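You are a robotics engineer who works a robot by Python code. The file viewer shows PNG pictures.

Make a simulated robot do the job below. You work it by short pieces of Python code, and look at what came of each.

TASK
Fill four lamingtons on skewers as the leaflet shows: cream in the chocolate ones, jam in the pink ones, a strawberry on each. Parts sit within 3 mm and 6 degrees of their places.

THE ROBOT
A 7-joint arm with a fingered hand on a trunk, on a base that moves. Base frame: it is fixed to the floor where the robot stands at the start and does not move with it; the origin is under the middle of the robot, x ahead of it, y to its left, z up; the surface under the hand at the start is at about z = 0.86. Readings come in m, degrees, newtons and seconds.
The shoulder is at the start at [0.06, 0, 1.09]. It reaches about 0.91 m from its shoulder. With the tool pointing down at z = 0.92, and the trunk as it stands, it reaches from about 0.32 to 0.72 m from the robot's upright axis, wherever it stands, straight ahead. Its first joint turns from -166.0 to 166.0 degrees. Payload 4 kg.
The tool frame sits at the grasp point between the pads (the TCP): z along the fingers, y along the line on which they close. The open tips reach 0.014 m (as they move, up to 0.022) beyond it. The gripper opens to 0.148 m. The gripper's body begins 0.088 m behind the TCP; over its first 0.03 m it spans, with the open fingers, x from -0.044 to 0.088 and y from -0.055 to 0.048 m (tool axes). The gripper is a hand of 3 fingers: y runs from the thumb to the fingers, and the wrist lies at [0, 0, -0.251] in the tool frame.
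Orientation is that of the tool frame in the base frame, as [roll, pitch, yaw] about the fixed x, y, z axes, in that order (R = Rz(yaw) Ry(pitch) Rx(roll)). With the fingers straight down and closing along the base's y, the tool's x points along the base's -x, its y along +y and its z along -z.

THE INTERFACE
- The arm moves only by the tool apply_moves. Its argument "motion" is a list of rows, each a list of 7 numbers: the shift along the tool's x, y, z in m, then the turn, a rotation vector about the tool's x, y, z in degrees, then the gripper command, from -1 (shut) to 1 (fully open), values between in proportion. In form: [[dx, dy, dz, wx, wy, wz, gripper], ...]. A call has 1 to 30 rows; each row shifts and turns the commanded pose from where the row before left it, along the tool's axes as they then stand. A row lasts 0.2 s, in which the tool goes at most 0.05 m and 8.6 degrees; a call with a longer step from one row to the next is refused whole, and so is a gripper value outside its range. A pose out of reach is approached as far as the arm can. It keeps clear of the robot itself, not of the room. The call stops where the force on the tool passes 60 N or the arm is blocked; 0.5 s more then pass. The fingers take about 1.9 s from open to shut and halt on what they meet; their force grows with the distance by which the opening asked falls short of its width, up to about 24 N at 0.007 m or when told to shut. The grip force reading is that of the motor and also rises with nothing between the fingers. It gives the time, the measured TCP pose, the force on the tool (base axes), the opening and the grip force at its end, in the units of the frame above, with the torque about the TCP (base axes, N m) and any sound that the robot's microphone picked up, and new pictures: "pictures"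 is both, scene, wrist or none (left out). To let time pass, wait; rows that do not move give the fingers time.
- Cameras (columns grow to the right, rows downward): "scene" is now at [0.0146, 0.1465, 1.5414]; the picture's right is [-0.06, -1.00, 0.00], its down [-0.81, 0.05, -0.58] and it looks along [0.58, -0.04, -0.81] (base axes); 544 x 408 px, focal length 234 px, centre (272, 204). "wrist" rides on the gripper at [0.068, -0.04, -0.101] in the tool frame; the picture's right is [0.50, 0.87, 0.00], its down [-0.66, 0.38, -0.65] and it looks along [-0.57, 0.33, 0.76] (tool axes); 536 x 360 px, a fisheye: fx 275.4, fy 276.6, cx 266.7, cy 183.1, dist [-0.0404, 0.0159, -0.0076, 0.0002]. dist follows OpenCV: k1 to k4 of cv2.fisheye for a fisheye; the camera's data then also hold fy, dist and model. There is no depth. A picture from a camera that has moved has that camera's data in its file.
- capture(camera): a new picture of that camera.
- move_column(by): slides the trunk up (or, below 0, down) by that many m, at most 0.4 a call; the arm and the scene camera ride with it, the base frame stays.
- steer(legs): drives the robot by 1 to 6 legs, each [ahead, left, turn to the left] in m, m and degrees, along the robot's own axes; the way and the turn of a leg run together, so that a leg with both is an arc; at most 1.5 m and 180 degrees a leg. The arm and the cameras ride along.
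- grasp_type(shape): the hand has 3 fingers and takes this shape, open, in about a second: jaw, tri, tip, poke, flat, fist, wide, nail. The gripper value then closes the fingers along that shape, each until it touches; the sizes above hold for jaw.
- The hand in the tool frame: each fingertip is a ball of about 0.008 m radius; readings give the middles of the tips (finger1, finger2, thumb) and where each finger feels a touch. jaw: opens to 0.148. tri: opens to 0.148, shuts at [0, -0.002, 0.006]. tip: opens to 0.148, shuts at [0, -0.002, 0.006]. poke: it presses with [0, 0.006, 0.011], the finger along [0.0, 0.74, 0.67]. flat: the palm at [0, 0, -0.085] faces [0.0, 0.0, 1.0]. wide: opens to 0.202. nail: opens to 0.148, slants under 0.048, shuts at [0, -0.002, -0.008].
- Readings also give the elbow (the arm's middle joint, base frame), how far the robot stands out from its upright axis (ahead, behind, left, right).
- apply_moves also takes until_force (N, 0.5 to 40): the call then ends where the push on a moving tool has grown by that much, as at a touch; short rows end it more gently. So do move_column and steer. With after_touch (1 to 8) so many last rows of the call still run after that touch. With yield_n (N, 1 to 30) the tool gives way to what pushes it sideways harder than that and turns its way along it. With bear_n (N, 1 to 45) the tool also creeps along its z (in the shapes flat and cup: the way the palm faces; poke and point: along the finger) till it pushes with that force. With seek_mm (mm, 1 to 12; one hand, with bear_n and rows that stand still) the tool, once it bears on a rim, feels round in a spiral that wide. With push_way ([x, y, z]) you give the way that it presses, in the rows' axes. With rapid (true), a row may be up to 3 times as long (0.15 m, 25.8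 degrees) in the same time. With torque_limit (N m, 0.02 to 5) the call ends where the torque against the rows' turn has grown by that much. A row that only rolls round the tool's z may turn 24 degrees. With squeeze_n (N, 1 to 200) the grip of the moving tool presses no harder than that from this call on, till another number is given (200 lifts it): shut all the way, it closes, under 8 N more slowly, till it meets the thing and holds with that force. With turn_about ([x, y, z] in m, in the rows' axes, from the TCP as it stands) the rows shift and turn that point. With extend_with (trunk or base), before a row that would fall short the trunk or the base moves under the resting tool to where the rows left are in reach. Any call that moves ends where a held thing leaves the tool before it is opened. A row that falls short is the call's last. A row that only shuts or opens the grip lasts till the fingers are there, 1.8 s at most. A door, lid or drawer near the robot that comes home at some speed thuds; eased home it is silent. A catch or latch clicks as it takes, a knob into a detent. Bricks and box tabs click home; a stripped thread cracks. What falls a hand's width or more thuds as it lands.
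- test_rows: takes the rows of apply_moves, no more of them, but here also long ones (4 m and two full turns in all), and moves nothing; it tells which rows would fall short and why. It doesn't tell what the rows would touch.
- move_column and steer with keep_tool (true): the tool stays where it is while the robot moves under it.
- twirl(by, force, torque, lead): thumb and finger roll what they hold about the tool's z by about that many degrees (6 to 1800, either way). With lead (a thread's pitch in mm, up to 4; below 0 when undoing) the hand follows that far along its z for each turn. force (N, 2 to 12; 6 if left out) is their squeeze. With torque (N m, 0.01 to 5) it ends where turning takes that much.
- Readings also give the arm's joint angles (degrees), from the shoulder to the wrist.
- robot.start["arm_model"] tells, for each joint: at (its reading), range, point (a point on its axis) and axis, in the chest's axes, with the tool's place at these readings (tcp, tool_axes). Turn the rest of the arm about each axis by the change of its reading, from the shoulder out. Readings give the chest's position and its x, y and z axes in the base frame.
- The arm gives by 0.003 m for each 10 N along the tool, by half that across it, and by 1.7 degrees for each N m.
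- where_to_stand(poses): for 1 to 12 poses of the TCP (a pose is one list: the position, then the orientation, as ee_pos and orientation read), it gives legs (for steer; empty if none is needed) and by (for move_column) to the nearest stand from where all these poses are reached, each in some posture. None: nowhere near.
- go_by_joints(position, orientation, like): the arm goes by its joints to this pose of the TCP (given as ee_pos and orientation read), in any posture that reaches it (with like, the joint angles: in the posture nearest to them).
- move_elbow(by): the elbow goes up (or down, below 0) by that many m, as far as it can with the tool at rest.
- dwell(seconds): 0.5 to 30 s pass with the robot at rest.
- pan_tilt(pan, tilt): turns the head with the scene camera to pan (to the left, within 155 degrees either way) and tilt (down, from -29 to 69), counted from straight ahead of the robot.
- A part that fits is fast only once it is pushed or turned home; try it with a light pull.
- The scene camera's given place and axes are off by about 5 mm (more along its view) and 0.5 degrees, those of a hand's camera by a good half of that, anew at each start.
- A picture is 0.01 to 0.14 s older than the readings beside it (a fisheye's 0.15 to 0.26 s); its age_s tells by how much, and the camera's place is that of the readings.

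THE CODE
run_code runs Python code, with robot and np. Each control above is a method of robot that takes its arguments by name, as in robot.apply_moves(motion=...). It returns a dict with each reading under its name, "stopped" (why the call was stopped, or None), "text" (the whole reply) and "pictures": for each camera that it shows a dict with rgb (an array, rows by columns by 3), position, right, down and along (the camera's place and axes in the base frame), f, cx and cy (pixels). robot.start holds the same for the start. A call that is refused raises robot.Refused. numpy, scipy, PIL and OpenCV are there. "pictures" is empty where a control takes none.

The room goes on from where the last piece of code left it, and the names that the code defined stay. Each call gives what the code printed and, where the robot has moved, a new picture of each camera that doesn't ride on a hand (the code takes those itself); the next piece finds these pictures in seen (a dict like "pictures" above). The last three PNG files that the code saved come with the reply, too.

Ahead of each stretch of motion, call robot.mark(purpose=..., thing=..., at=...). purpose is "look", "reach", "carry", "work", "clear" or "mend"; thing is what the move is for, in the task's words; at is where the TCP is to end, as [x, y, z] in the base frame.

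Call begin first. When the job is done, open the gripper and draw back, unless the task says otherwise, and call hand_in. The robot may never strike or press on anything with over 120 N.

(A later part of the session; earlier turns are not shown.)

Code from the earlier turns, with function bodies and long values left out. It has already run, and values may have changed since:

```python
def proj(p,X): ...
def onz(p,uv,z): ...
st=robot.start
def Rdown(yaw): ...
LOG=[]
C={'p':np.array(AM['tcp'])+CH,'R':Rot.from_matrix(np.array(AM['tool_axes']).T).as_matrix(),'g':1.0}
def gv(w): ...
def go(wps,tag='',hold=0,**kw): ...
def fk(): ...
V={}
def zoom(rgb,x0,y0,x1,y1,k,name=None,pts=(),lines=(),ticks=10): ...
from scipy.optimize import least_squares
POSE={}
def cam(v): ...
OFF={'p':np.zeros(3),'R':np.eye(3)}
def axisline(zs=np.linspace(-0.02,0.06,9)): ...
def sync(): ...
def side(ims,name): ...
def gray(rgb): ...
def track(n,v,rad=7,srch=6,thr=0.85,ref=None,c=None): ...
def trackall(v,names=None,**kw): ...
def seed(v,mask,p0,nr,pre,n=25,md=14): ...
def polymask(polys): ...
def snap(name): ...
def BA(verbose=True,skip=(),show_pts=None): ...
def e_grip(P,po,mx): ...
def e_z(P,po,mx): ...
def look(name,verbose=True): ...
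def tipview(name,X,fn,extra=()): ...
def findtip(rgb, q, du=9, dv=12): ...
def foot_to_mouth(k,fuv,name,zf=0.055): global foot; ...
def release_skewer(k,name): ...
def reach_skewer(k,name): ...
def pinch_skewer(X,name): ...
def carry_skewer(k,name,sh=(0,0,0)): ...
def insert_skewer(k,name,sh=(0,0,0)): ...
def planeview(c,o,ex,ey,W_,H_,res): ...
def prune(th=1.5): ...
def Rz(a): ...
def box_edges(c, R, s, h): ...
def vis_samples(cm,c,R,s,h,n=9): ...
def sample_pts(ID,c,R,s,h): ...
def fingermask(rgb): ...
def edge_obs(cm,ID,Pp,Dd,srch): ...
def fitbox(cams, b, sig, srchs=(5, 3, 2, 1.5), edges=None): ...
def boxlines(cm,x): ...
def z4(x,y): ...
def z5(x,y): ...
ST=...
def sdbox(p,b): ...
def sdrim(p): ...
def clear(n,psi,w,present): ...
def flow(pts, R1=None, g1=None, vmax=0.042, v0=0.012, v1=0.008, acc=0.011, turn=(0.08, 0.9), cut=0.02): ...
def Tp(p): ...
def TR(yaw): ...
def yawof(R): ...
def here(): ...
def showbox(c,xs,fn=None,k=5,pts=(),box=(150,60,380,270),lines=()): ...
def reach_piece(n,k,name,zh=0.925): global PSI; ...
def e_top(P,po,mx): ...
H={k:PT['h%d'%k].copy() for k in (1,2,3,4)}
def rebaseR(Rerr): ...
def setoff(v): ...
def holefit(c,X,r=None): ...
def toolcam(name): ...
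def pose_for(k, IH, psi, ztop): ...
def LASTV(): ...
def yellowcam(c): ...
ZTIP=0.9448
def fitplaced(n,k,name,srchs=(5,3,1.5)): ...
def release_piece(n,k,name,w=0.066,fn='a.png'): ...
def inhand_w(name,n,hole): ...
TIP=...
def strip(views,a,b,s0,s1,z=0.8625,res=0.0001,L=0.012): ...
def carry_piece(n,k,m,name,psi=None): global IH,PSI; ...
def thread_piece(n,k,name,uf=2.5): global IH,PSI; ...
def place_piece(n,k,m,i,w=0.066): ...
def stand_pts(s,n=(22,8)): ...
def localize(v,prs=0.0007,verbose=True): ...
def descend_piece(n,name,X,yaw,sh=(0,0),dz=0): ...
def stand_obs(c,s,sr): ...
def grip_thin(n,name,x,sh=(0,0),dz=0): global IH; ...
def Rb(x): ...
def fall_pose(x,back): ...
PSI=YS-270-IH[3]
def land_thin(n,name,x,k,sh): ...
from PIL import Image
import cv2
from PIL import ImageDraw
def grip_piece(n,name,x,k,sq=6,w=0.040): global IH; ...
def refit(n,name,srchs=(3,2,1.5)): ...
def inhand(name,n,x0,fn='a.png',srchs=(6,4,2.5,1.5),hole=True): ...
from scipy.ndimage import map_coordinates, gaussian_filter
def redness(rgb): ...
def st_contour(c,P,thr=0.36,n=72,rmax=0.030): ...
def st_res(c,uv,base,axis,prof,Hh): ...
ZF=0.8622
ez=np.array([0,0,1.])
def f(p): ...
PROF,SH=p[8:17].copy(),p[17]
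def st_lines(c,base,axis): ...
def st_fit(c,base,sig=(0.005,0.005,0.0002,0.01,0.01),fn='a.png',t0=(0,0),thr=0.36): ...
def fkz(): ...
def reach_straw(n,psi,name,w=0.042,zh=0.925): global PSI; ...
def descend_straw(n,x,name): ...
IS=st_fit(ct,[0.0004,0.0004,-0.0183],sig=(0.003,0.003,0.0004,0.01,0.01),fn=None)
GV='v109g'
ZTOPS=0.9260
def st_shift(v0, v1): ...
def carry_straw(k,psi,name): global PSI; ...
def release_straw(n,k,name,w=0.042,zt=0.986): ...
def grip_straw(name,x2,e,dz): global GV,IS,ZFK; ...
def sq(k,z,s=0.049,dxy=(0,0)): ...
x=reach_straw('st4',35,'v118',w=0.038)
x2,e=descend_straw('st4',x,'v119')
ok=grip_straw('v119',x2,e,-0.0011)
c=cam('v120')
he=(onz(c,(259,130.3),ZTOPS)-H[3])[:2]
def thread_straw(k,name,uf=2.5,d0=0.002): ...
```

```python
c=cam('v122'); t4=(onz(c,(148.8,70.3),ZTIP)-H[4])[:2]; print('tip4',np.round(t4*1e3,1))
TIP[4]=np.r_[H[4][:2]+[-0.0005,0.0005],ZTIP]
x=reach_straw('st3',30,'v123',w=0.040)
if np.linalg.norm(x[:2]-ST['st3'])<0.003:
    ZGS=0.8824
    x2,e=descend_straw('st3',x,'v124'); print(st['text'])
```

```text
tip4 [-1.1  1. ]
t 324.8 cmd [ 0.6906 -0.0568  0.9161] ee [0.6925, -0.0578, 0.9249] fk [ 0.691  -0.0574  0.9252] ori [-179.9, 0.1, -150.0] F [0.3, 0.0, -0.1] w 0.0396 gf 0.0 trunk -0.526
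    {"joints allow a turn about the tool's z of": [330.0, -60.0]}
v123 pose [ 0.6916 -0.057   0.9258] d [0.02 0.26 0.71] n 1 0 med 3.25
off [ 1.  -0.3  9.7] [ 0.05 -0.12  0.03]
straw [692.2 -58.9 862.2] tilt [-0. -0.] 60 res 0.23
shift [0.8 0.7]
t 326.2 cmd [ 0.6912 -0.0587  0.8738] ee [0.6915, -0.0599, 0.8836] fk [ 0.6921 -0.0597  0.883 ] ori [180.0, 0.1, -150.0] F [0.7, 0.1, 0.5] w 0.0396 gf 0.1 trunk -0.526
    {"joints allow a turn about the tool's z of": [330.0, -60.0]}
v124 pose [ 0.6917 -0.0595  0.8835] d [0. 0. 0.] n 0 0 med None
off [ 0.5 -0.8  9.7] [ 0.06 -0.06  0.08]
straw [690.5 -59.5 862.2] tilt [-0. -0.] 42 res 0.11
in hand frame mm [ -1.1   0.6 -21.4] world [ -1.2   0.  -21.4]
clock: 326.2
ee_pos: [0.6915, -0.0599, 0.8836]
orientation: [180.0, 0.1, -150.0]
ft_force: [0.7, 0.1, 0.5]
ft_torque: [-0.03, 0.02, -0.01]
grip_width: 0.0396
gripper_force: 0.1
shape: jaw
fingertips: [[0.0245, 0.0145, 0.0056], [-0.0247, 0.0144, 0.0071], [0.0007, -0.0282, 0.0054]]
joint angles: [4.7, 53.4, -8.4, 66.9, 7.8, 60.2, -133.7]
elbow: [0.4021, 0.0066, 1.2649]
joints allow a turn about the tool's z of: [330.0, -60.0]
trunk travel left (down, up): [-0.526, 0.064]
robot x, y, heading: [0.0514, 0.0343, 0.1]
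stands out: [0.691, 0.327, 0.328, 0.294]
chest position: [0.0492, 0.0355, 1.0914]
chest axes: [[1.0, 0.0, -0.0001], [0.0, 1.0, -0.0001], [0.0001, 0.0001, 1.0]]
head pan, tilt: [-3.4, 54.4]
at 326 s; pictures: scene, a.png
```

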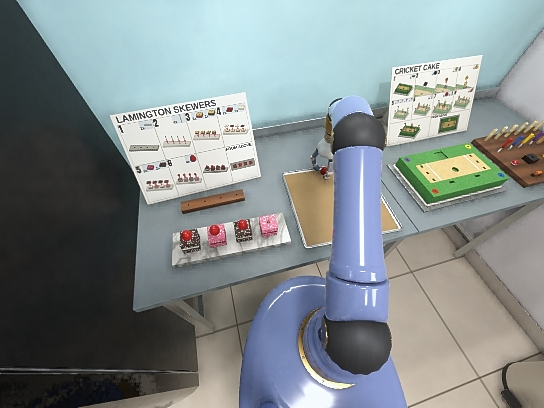

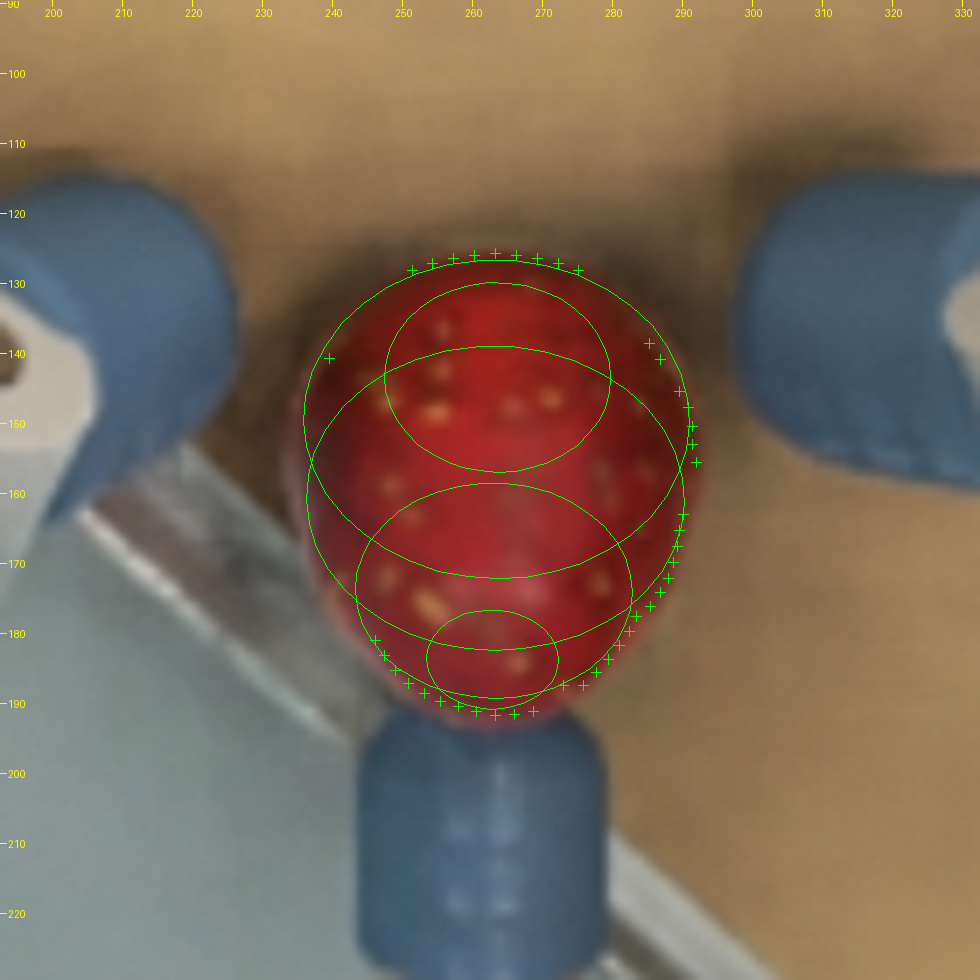

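```python
ok=grip_straw('v124',x2,e,0.0018); print(ok,IS)
if ok: X=carry_straw(4,10,'v125'); Image.fromarray(V['v125']['rgb']).resize((1072,720),Image.LANCZOS).save('now.png')
```

```text
t 327.8 cmd [ 0.6904 -0.0587  0.872 ] ee [0.691, -0.0591, 0.8795] fk [ 0.6917 -0.0591  0.8809] ori [-179.9, 0.2, -150.0] F [0.5, -0.1, 0.2] w 0.027 gf 4.6 trunk -0.526
    {'mean force': [0.16, 0.05, 0.12], 'touch': [[0.0133, 0.0088, 0.0045], [-0.0115, 0.0071, 0.0056], [-0.0002, -0.0145, 0.0049]], "joints allow a turn about the tool's z of": [330.0, -60.0]}
straw [ -1.    0.6 -17.7] tilt [-0.  0.] 50 res 0.24
tips centre [-1.4  0.2] [[0.0133, 0.0088, 0.0045], [-0.0115, 0.0071, 0.0056], [-0.0002, -0.0145, 0.0049]] 0.027
True [-0.001   0.0006 -0.0187 -0.0001  0.    ]
t 331.3 cmd [0.4379 0.1696 0.9601] ee [0.4369, 0.1674, 0.9697] fk [0.4385 0.1676 0.9698] ori [179.9, -0.2, -170.1] F [0.8, 0.2, 0.2] w 0.0261 gf 4.4 trunk -0.526
    {'touch': [[0.0124, 0.0079, 0.0062], [-0.0119, 0.0076, 0.0064], [0.0002, -0.0147, 0.0053]], "joints allow a turn about the tool's z of": [310.0, -100.0]}
v125 pose [0.437  0.1675 0.9695] d [-0.41 -0.4  -0.3 ] n 11 15 med 0.08
off [-0.8 -2.1  9.3] [ 0.09  0.22 -0.02]
shift px [[-0.07, -0.9, 0.93], [0.25, -1.16, 0.78]]
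base over [0.4359 0.1679 0.9508] err to tip mm [-1.4 -1.2  6. ]
at 331 s; pictures: scene, c.png, a.png, now.png
```

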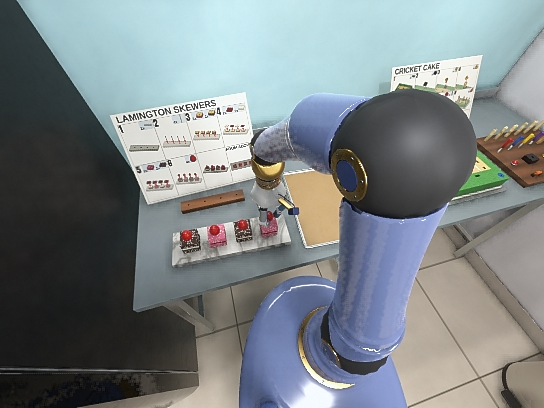

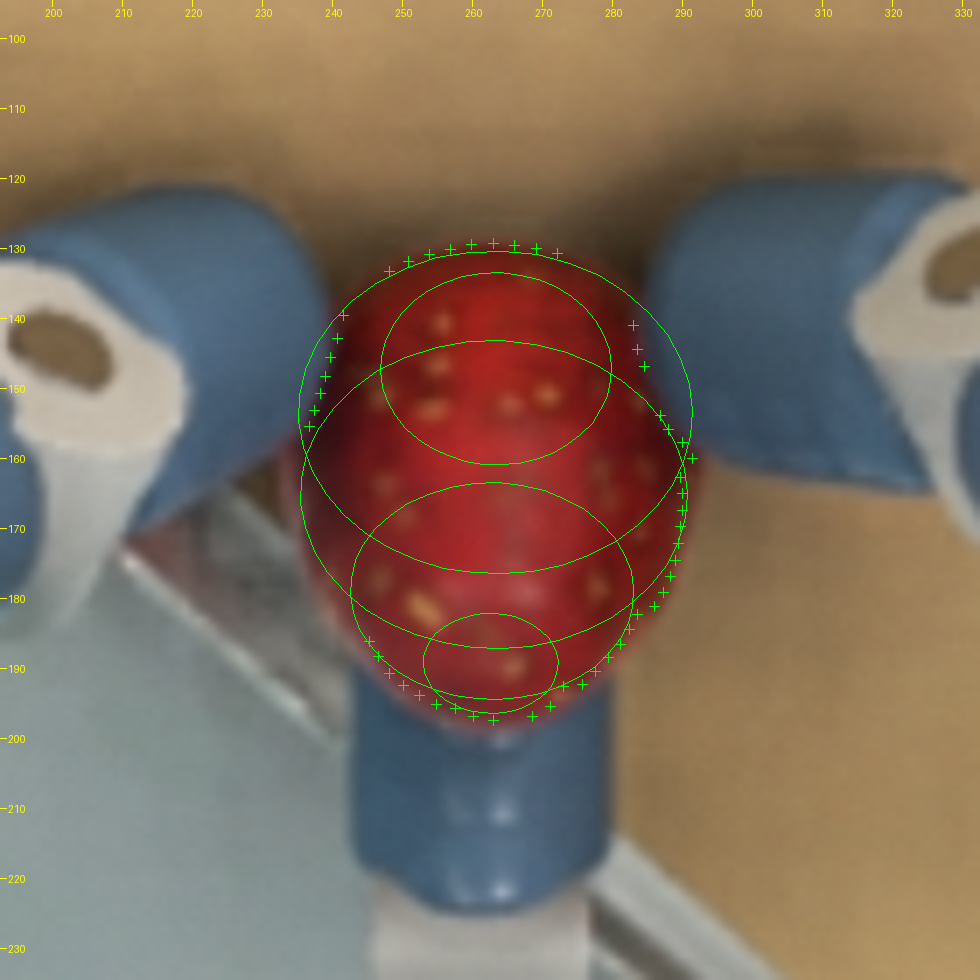

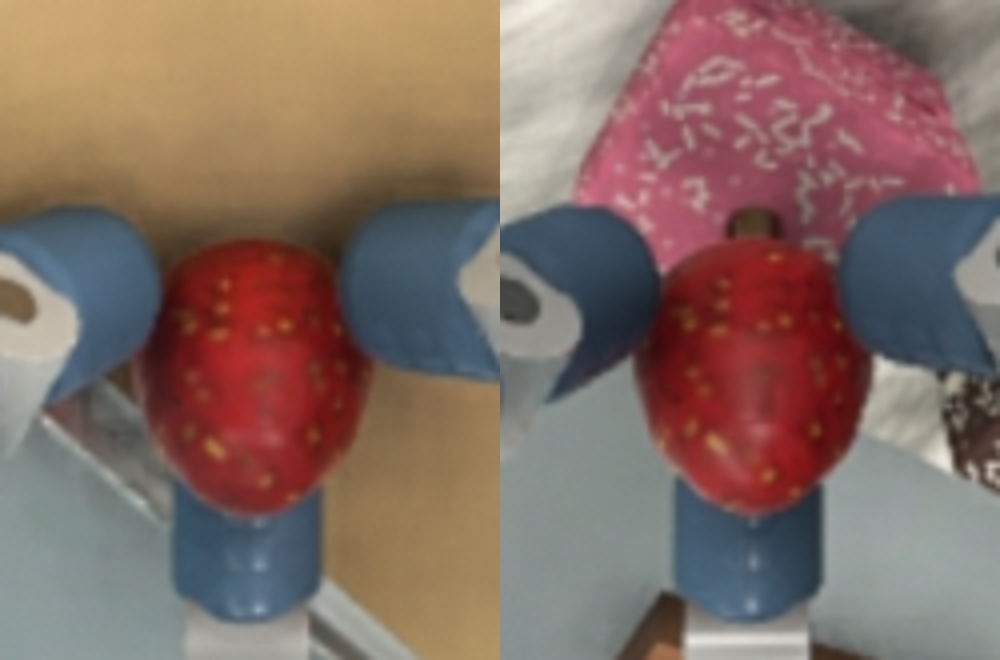

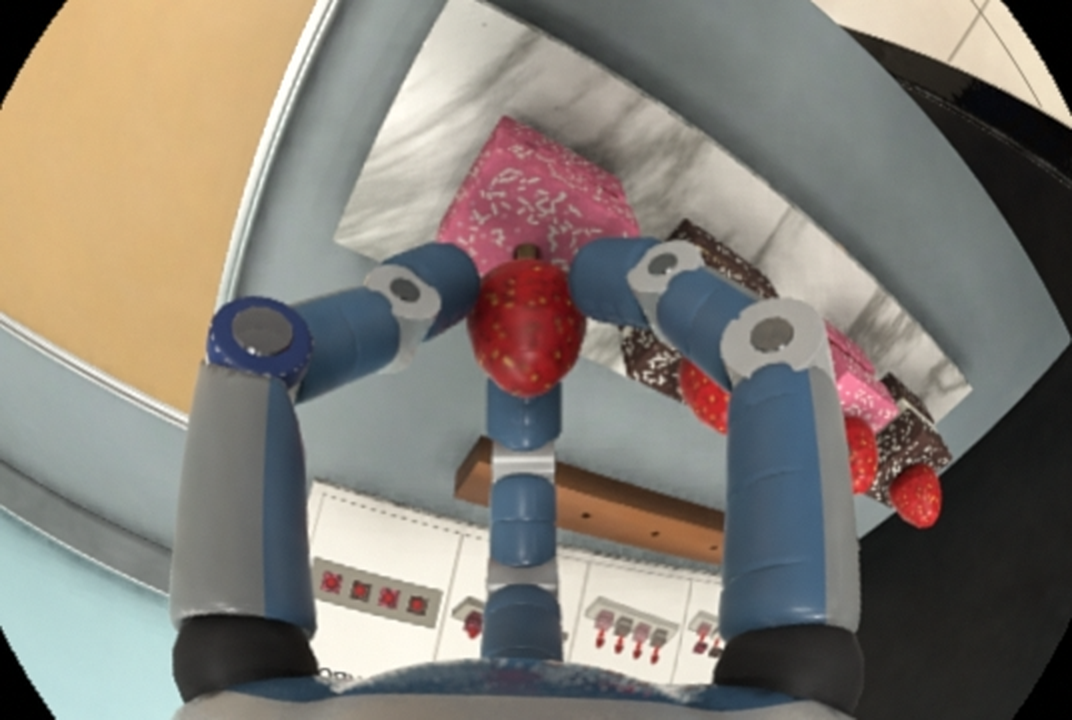

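```python
c=cam('v125'); he=(onz(c,(263.2,127.2),ZTOPS)-H[4])[:2]; print(np.round(he*1e3,1))
if np.linalg.norm(he)<0.002:
    IS[:2]=[-0.0011,0.0004]; OFF['p'][:2]-=0.5*(he-np.array([0.0004,0.0]))
    X,sh_=thread_straw(4,'v126'); print(st['ft_force'])
    if st['stopped'] and abs(X[2]-ZTOPS)<0.0018 and np.abs(sh_[:,:2]).max()<2.5 and np.linalg.norm((X-H[4])[:2])<0.002: release_straw('st3',4,'v127')
```

```text
[0.1 0.5]
t 333.9 cmd [0.4395 0.1708 0.9304] ee [0.4396, 0.1689, 0.9448] fk [0.4412 0.1691 0.9456] ori [179.8, -0.2, -170.1] F [-0.6, -1.1, 0.9] w 0.0259 gf 3.1 trunk -0.526
    {'stopped': "stopped in row 11: the force on the tool changed by as much as was asked; the commanded pose now lies on the row's line, as far along as the tool got", 'touch': [[0.0134, 0.0079, 0.0048], [-0.0121, 0.0071, 0.0057], [0.0001, -0.0142, 0.0063]], "joints allow a turn about the tool's z of": [310.0, -100.0], 'stopped in row 11': "the force on the tool changed by as much as was asked; the commanded pose now lies on the row's line, as far along as the tool got"}
v126 pose [0.4401 0.1691 0.9447] d [ 0.02 -0.34 -0.07] n 7 16 med 0.11
off [ 0.5 -1.7  9.2] [ 0.13  0.2  -0.  ]
shift px [[0.1, 1.53, 0.89], [0.31, 1.7, 0.78]]
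base at [0.4389 0.1694 0.926 ] err mm [1.1 0.7 0. ] touch [[0.0134, 0.0079, 0.0048], [-0.0121, 0.0071, 0.0057], [0.0001, -0.0142, 0.0063]]
[-0.6, -1.1, 0.9]
t 336.1 cmd [0.4395 0.1708 0.9768] ee [0.439, 0.1691, 0.9852] fk [0.4405 0.1692 0.9857] ori [179.8, -0.2, -170.1] F [0.2, 0.5, 0.2] w 0.0402 gf 0.1 trunk -0.526
    {"joints allow a turn about the tool's z of": [260.0, -90.0]}
v127 pose [0.4395 0.169  0.9842] d [ 0.1  -0.31 -1.37] n 12 20 med 0.09
off [-0.  -1.8  7.4] [0.15 0.25 0.03]
straw [440.4 169.6 922.9] tilt [-7.7  3.4] 36 res 0.21
PLACED st3 4 err mm [ 2.7  1.  -3.1]
at 336 s; pictures: scene, b.png, a.png, now.png
```

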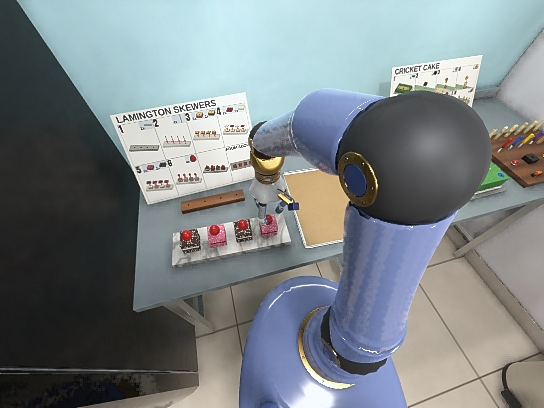

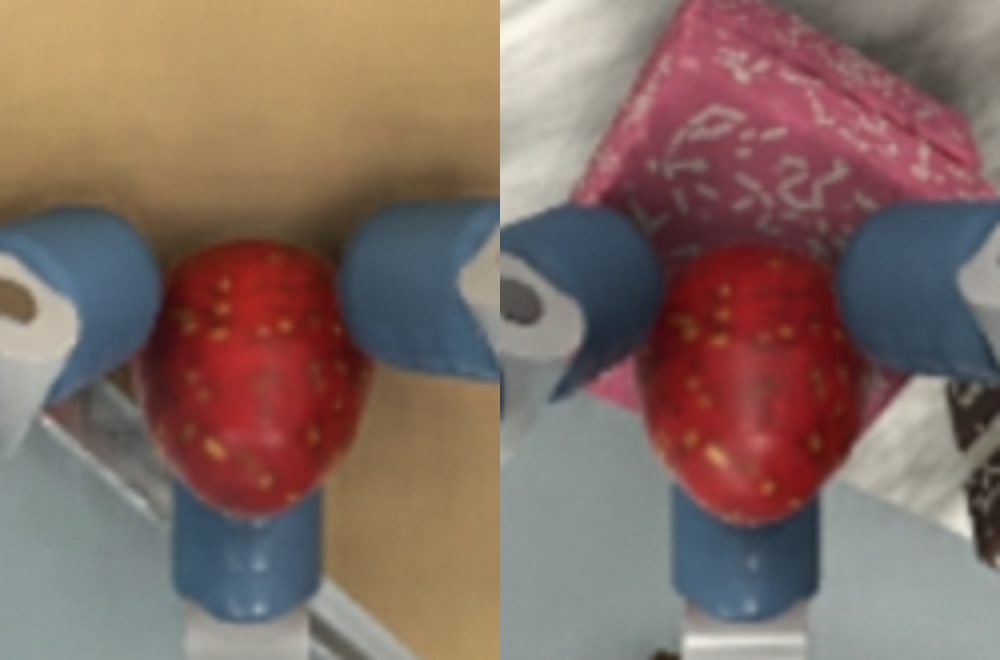

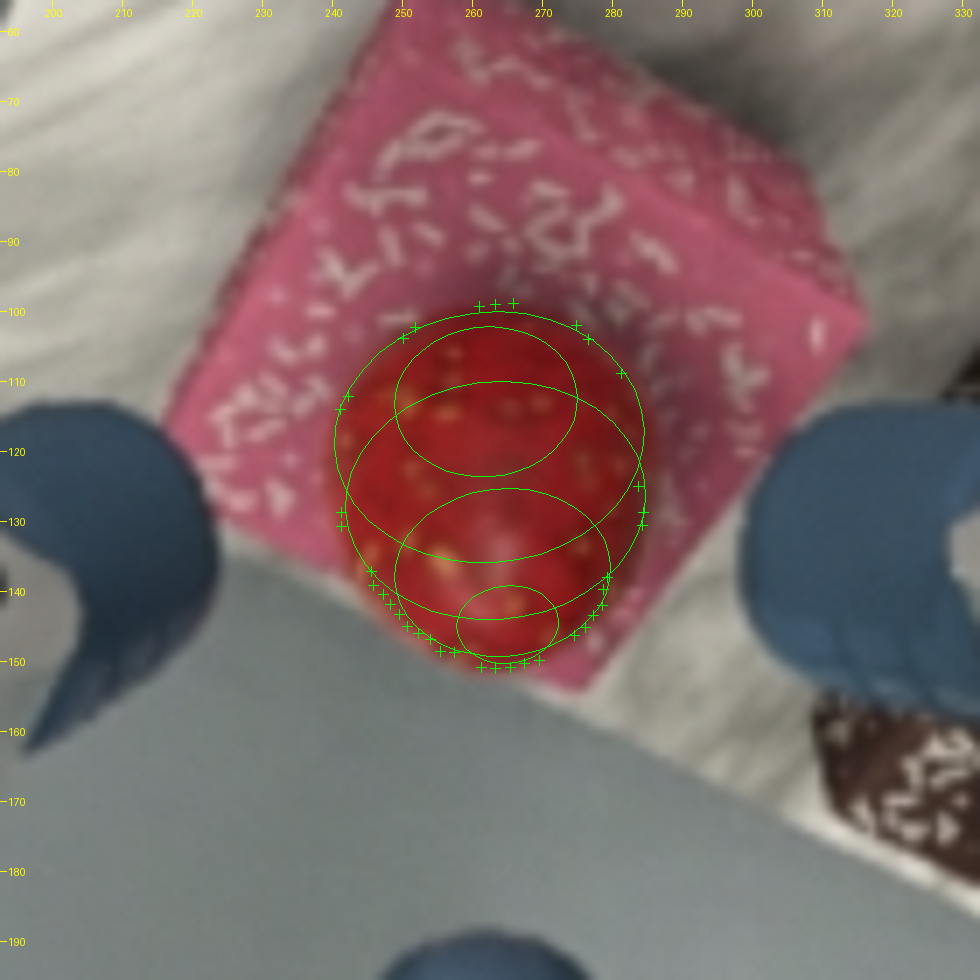

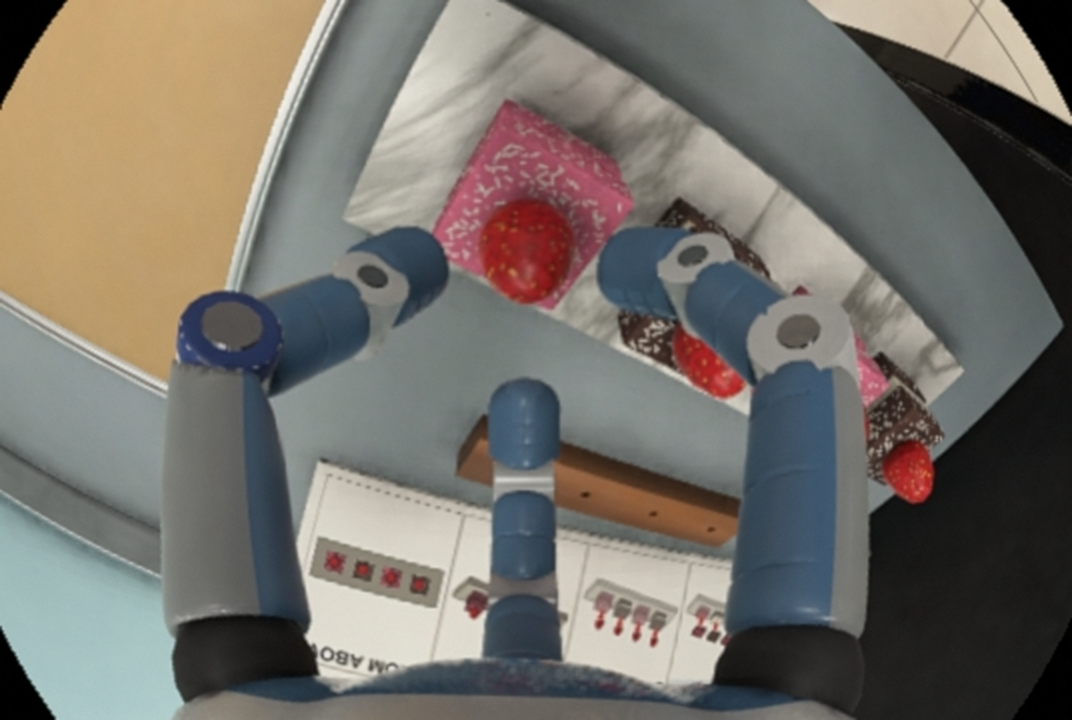

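```python
def st_contour2(c,base,srch=4.0):
    # search along the normals of the predicted outline for the strongest step in R-(G+B)/2
    f=c['rgb'].astype(float); ch=(f[...,0]-f[...,2])/(f[...,0]+f[...,2]+20)
    P=np.concatenate(st_lines(c,base,ez)).astype(np.float32); hull=cv2.convexHull(P)[:,0,:].astype(float); hull=np.vstack([hull,hull[:1]])
    s=np.r_[0,np.cumsum(np.linalg.norm(np.diff(hull,axis=0),axis=1))]; u=np.linspace(0,s[-1],60,endpoint=False)
    Q=np.c_[np.interp(u,s,hull[:,0]),np.interp(u,s,hull[:,1])]; T=np.roll(Q,-1,0)-np.roll(Q,1,0); N=np.c_[T[:,1],-T[:,0]]; N/=np.linalg.norm(N,axis=1,keepdims=True)
    if ((Q-Q.mean(0))*N).sum()<0: N=-N
    out=[]; t=np.arange(-srch,srch+0.01,0.2)
    for q,n in zip(Q,N):
        g=map_coordinates(ch,[q[1]+t*n[1],q[0]+t*n[0]],order=1); a,b=g[:4].mean(),g[-4:].mean()
        if a<0.38 or a-b<0.2: continue
        m=(a+b)/2; js=[j for j in range(len(t)-1) if g[j]>=m>g[j+1]]
        if len(js)==1: j=js[0]; out.append(q+n*(t[j]+0.2*(g[j]-m)/(g[j]-g[j+1])))
    return np.array(out)
def st_fit2(c,base):
    x=np.r_[base[:2],0.0]
    for it in range(3):
        b=np.r_[x[:2],base[2]]; uv=st_contour2(c,b)
        if len(uv)<12: return None,uv
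        s=least_squares(lambda x: np.r_[x[2]/0.0005,(st_res(c,uv,np.r_[x[:2],base[2]],ez,PROF,SH)-x[2])/0.0003],x,x_scale=1e-3,loss='cauchy'); x=s.x
    return x,uv
# control on the tray
for v,n in [('v108','st1'),('v113','st2'),('v118','st4'),('v123','st3')]:
    x,uv=st_fit2(cam(v),np.r_[ST[n],ZF]); print('control',v,np.round((x[:2]-ST[n])*1e3,1),round(x[2]*1e3,2),len(uv))
tiles=[]
for v,k in [('v112',1),('v117',2),('v122',3),('v127',4)]:
    c=cam(v); x,uv=st_fit2(c,np.r_[H[k][:2],ZTOPS+0.0003]); print(v,k,np.round((x[:2]-H[k][:2])*1e3,1),round(x[2]*1e3,2),len(uv))
    zoom(c['rgb'],205,50,325,170,4,'t.png',pts=list(uv),lines=[proj(c,sq(k,ZTOPS))]+st_lines(c,np.r_[H[k][:2],ZTOPS+0.0003],ez)[2::3]); tiles.append(Image.open('t.png').copy())
W=Image.new('RGB',(960,960))
for i,m in enumerate(tiles): W.paste(m,((i%2)*480,(i//2)*480))
W.save('a.png')
```

```text
control v108 [0.1 0. ] 0.13 60
control v113 [ 0.7 -0.1] 0.15 60
control v118 [0.5 0.3] 0.06 59
control v123 [0.9 0.7] -0.03 58
v112 1 [0.5 1.5] 0.19 60
v117 2 [1.8 1.8] 0.05 60
v122 3 [ 1.6 -1.1] 0.21 60
v127 4 [2.5 1.8] 0.07 60
at 336 s; pictures: t.png, a.png
```

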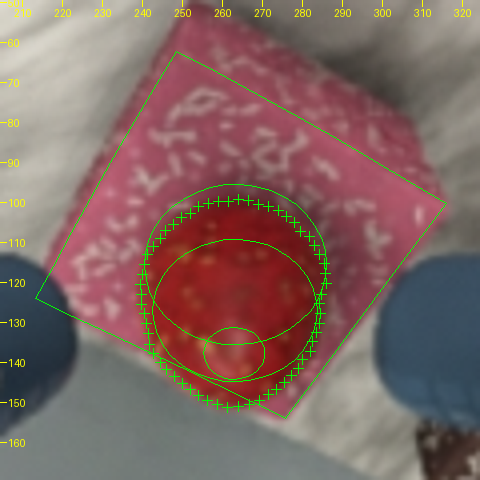

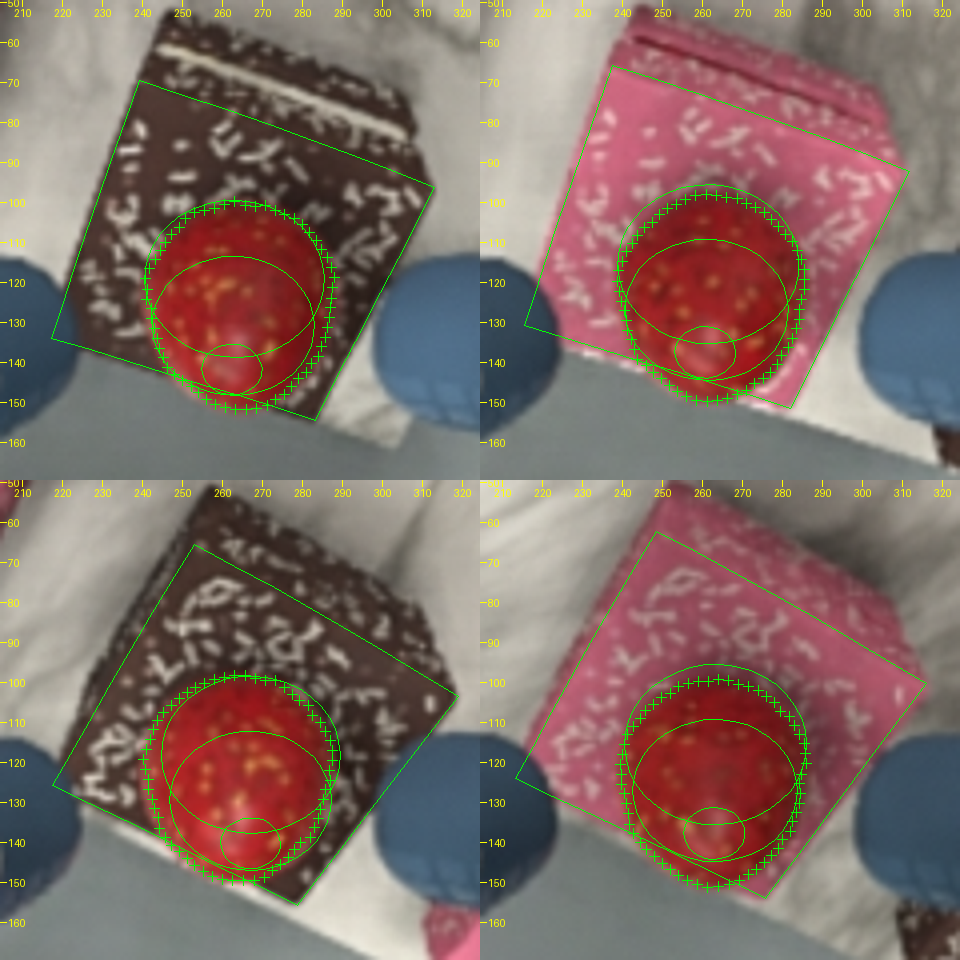

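```python
def st_fit3(views,x0,zfix=None):
    x=np.array(x0,float)
    for it in range(3):
        UV=[(cam(v),st_contour2(cam(v),x[:3],srch=3.5)) for v in views]; UV=[(c,u) for c,u in UV if len(u)>8]
        s=least_squares(lambda x: np.concatenate([(st_res(c,u,x[:3],ez,PROF,SH)-0.0001)/(0.0003*np.linalg.norm(c['position']-x[:3])/0.16) for c,u in UV]),x,x_scale=1e-3,loss='cauchy'); x=s.x
    return x,[len(u) for c,u in UV],np.median(np.abs(s.fun))*0.3,UV
x,nn,e_,UV=st_fit3(['v108','v93','v94','v82'],np.r_[ST['st1'],ZF]); print('control st1',np.round((x-np.r_[ST['st1'],ZF])*1e3,1),nn,round(e_,2))
for k,vs in [(1,['v112','v125']),(1,['v112','v127']),(1,['v112','v120']),(1,['v112','v120','v125','v127']),(2,['v117','v122']),(2,['v117','v120']),(2,['v117','v125']),(3,['v122','v127']),(3,['v122','v125'])]:
    x,nn,e_,UV=st_fit3(vs,np.r_[H[k][:2],ZTOPS+0.001]); print(k,vs,np.round((x-np.r_[H[k][:2],ZTOPS])*1e3,1),nn,round(e_,2))
tiles=[]
for v,k in [('v125',1),('v127',1),('v122',2),('v127',3)]:
    c=cam(v); b=np.r_[H[k][:2],ZTOPS+0.0003]; q=proj(c,b).astype(int)
    zoom(c['rgb'],q[0]-35,q[1]-35,q[0]+45,q[1]+45,6,'t.png',pts=list(st_contour2(c,b)),lines=[proj(c,sq(k,ZTOPS))]+st_lines(c,b,ez)[2::3]); tiles.append(Image.open('t.png').copy())
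W=Image.new('RGB',(960,960))
for i,m in enumerate(tiles): W.paste(m,((i%2)*480,(i//2)*480))
W.save('a.png')
```

```text
control st1 [ 0.2  0.  -0.2] [60, 53, 51, 60] 0.17
1 ['v112', 'v125'] [0.  1.1 1.3] [60, 60] 0.24
1 ['v112', 'v127'] [-0.   1.1  1.7] [60, 60] 0.25
1 ['v112', 'v120'] [-0.5  0.8  2.3] [60, 30] 0.25
1 ['v112', 'v120', 'v125', 'v127'] [-0.2  1.   1.8] [60, 29, 60, 60] 0.3
2 ['v117', 'v122'] [0.9 1.4 1.6] [60, 29] 0.22
2 ['v117', 'v120'] [0.9 1.4 1.7] [60, 21] 0.26
2 ['v117', 'v125'] [0.9 1.3 1.7] [60, 29] 0.22
3 ['v122', 'v127'] [ 1.1 -1.4  1.5] [60, 27] 0.14
3 ['v122', 'v125'] [ 0.7 -1.5  2.3] [60, 18] 0.18
at 336 s; pictures: t.png, a.png
```

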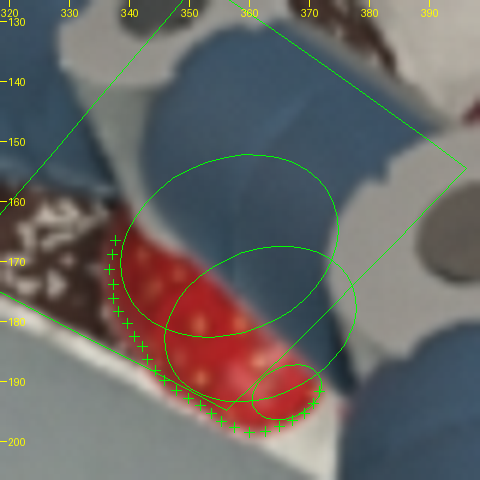

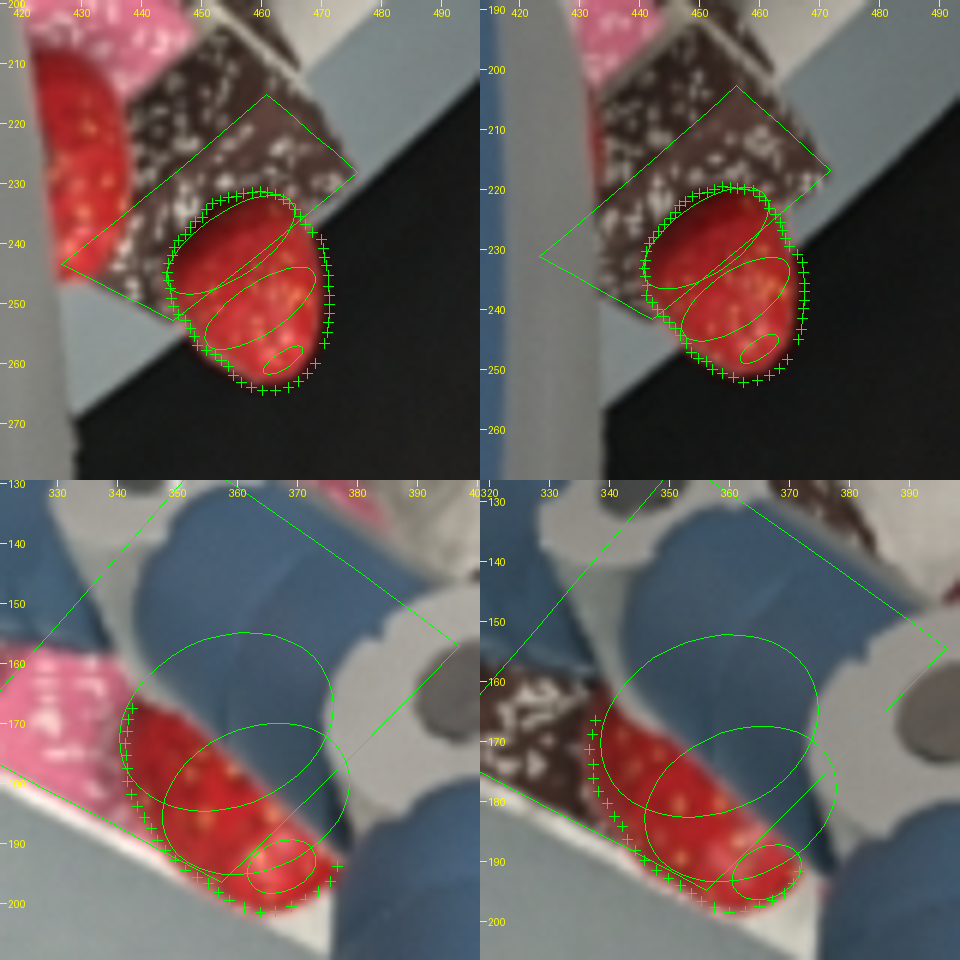

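```python
print(len(LOG), LOG[-1].keys())
for i,l in enumerate(LOG):
    r=l.get('r',l)
    try:
        if l.get('stopped') or (l.get('touch') and l['ee_pos'][2]<0.886):
            print(i,l['clock'],l['ee_pos'],l['grip_width'],l['ft_force'],'STOP' if l.get('stopped') else '')
    except Exception as ex: 
        if i<2: print(ex,l)
```

```text
151 dict_keys(['tag', 'stopped', 'clock', 'ee_pos', 'orientation', 'ft_force', 'ft_torque', 'grip_width', 'gripper_force', 'shape', 'fingertips', 'joint angles', 'elbow', "joints allow a turn about the tool's z of", 'trunk travel left (down, up)', 'robot x, y, heading', 'stands out', 'chest position', 'chest axes', 'head pan, tilt', 'cmd'])
6 10.2 [0.5889, 0.2803, 0.961] 0.0004 [0.8, -0.5, 0.5] STOP
14 24.2 [0.4385, 0.1674, 0.9223] 0.0035 [0.2, -0.9, 1.3] STOP
26 41.9 [0.4233, 0.2477, 0.9221] 0.0017 [-0.1, 0.2, 1.3] STOP
34 54.8 [0.4105, 0.3261, 0.9233] 0.0025 [-0.6, 0.6, 1.6] STOP
41 67.2 [0.3954, 0.4029, 0.9239] 0.0011 [-0.3, -0.8, 1.9] STOP
45 75.2 [0.5044, -0.0054, 0.8804] 0.0527 [1.2, 0.3, -0.2] 
47 83.2 [0.3963, 0.4041, 0.8981] 0.0527 [-0.1, -0.1, 0.9] STOP
51 92.2 [0.5342, -0.1408, 0.8802] 0.0519 [-0.5, -0.2, 0.8] 
53 100.7 [0.4071, 0.3255, 0.8976] 0.051 [-0.1, -0.2, 0.2] STOP
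57 108.8 [0.595, 0.0351, 0.8799] 0.053 [-0.1, 0.5, 0.3] 
59 115.8 [0.4243, 0.2459, 0.8955] 0.0531 [-0.3, 0.0, 1.4] STOP
65 126.5 [0.639, -0.1196, 0.8797] 0.0427 [-0.5, -0.1, 1.0] 
67 134.4 [0.4635, 0.1751, 0.8967] 0.0428 [-0.4, -1.0, 1.6] STOP
71 141.9 [0.4842, -0.0042, 0.8792] 0.0644 [0.2, 0.4, 3.0] 
72 143.4 [0.4826, -0.0072, 0.8788] 0.0506 [0.1, -0.2, 0.0] 
74 149.5 [0.4377, 0.1676, 0.9149] 0.0512 [-0.4, -1.0, 2.1] STOP
78 157.7 [0.5576, -0.2176, 0.8804] 0.0508 [-0.2, -0.7, -0.2] 
80 162.4 [0.4359, 0.2095, 0.9819] 0.0365 [-0.6, 0.0, 0.4] STOP
87 174.4 [0.4229, 0.246, 0.9108] 0.0509 [-0.1, 0.3, 1.5] STOP
91 185.4 [0.6602, 0.061, 0.8792] 0.0617 [0.0, 0.0, 1.6] STOP
92 186.6 [0.66, 0.0616, 0.8784] 0.0487 [0.7, -0.4, 0.3] 
94 193.3 [0.4081, 0.3253, 0.9164] 0.0492 [-0.3, -0.1, 0.1] STOP
98 203.3 [0.6282, -0.202, 0.879] 0.0624 [0.0, -0.1, 1.1] STOP
99 204.7 [0.6283, -0.204, 0.8798] 0.0472 [-0.1, 0.4, 1.0] 
101 212.5 [0.3962, 0.4069, 0.9164] 0.0469 [0.2, 0.2, 1.6] STOP
105 221.7 [0.6946, -0.187, 0.8804] 0.0549 [0.8, 0.8, 0.5] 
107 229.8 [0.3968, 0.4035, 0.926] 0.0543 [-1.2, -0.7, 1.3] STOP
111 238.3 [0.448, -0.1003, 0.8818] 0.0532 [0.4, 0.4, 0.5] 
113 245.2 [0.41, 0.3264, 0.9271] 0.0536 [0.7, -0.4, 1.7] STOP
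117 253.1 [0.6243, -0.0282, 0.881] 0.0526 [0.5, 0.3, 0.8] 
119 259.4 [0.4224, 0.2463, 0.9266] 0.0532 [-0.4, 0.5, 1.1] STOP
123 267.6 [0.4503, -0.2102, 0.8835] 0.0548 [0.5, 0.1, -0.5] 
125 274.4 [0.4369, 0.1693, 0.9273] 0.0552 [0.4, 0.9, 0.3] STOP
129 281.5 [0.5132, -0.0689, 0.8823] 0.0256 [-0.5, -0.2, -0.5] 
131 288.1 [0.395, 0.4035, 0.9461] 0.0252 [0.5, -0.1, 1.6] STOP
135 297.1 [0.5717, -0.0659, 0.8809] 0.0257 [0.7, -0.5, 0.8] 
137 303.4 [0.4101, 0.3256, 0.9465] 0.0255 [-0.2, 0.3, 1.2] STOP
140 311.0 [0.7049, -0.1027, 0.8784] 0.0369 [-0.6, 0.2, 0.6] 
141 312.2 [0.7039, -0.106, 0.8799] 0.0255 [0.4, 1.0, -0.2] 
143 319.1 [0.4231, 0.2456, 0.9441] 0.0269 [0.4, -0.9, 2.0] STOP
147 327.8 [0.691, -0.0591, 0.8795] 0.027 [0.5, -0.1, 0.2] 
149 333.9 [0.4396, 0.1689, 0.9448] 0.0259 [-0.6, -1.1, 0.9] STOP
at 336 s; pictures: none, as the robot has not moved
```

```python
c0=cam('v127'); p0=POSE['v127'][0]; I=Image.fromarray(V['v127']['rgb']).resize((1072,720)); dr=ImageDraw.Draw(I)
for j,(t,col) in enumerate([((0.50,0.10,1.01),'yellow'),((0.50,0.12,1.04),'cyan'),((0.47,0.13,1.05),'lime'),((0.52,0.16,1.05),'magenta')]):
    cc=dict(c0); cc['position']=c0['position']+np.array(t)-p0
    for k in H:
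        P=np.array([*H[k][:2],0.94]); q=proj(cc,P)*2; r=0.0145*275/np.linalg.norm(P-cc['position'])*2
        dr.ellipse([q[0]-r,q[1]-r,q[0]+r,q[1]+r],outline=col); dr.text((q[0],q[1]),str(k),fill=col)
I.save('a.png')
```

```text
at 336 s; pictures: a.png
```

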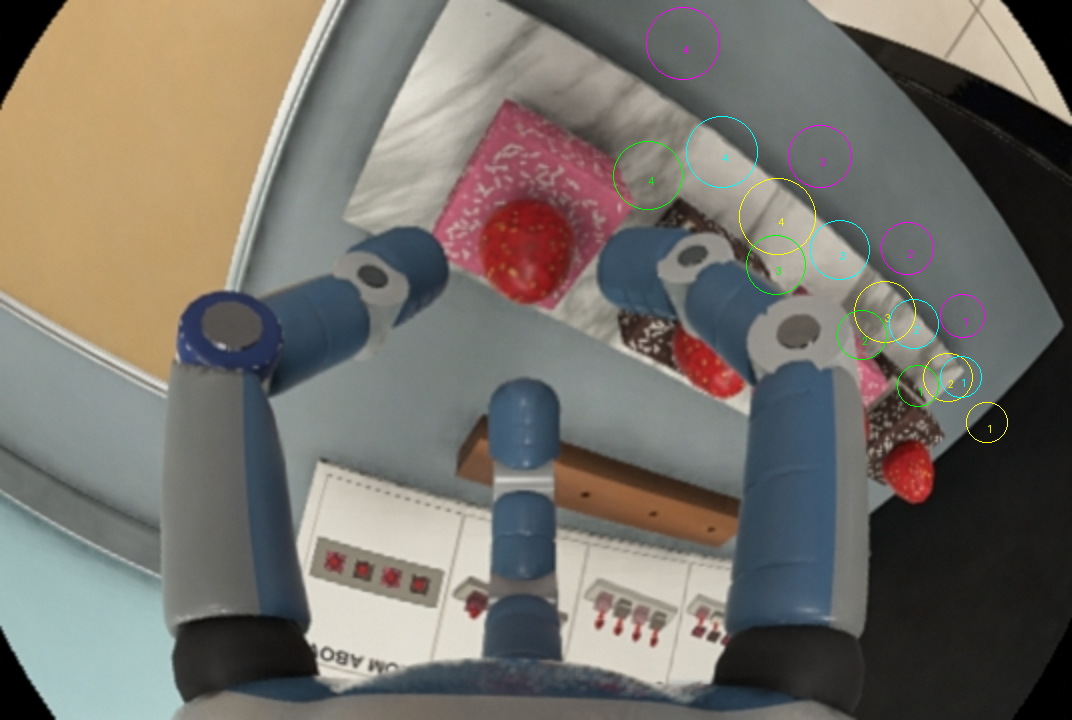

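```python
robot.mark(purpose='clear',thing='lamingtons',at=[0.51,0.122,1.04])
h=here(); go(flow([Tp(h+[0.005,-0.003,0.025]),Tp([0.51,0.122,1.04])],None,gv(0.066),vmax=0.03,v0=0.01,v1=0.008,acc=0.009),hold=1)
c=look('v128')
for k,v in [(1,'v112'),(2,'v117'),(3,'v122'),(4,'v127')]:
    x,nn,e_,UV=st_fit3([v,'v128'],np.r_[H[k][:2]+[0.0005,0.0005],ZTOPS+0.0015]); print(k,np.round((x-np.r_[H[k][:2],ZTOPS])*1e3,1),nn,round(e_,2))
    x,uv=st_fit2(c,np.r_[H[k][:2],ZTOPS+0.0017]); print('   single',np.round((x[:2]-H[k][:2])*1e3,1),len(uv))
zoom(c['rgb'],300,10,530,220,5,'a.png',lines=[proj(c,sq(k,ZTOPS)) for k in H]+[l for k in H for l in st_lines(c,np.r_[H[k][:2],ZTOPS+0.0017],ez)[2::3]])
zoom(c['rgb'],300,10,530,220,5,'b.png')
```

```text
t 337.7 cmd [0.51   0.1238 1.0326] ee [0.5097, 0.1218, 1.0419] fk [0.5115 0.1219 1.0412] ori [179.8, -0.5, -169.9] F [-0.3, -0.2, -0.4] w 0.0642 gf 0.0 trunk -0.526
    {"joints allow a turn about the tool's z of": [320.0, -80.0]}
v128 pose [0.5082 0.1229 1.0405] d [-2.5   0.9  -0.68] n 16 15 med 0.08
off [-1.8 -0.9  7.9] [0.18 0.39 0.02]
1 [0.1 1.2 1.2] [60, 59] 0.16
   single [0.3 0.3] 60
2 [1.  1.3 1.8] [60, 60] 0.21
   single [0.7 0.9] 60
3 [ 1.3 -1.4  1. ] [60, 54] 0.2
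   single [ 1.3 -2.7] 52
4 [2.1 1.5 1.3] [60, 60] 0.15
   single [1.9 1.2] 60
at 338 s; pictures: scene, a.png, b.png
```

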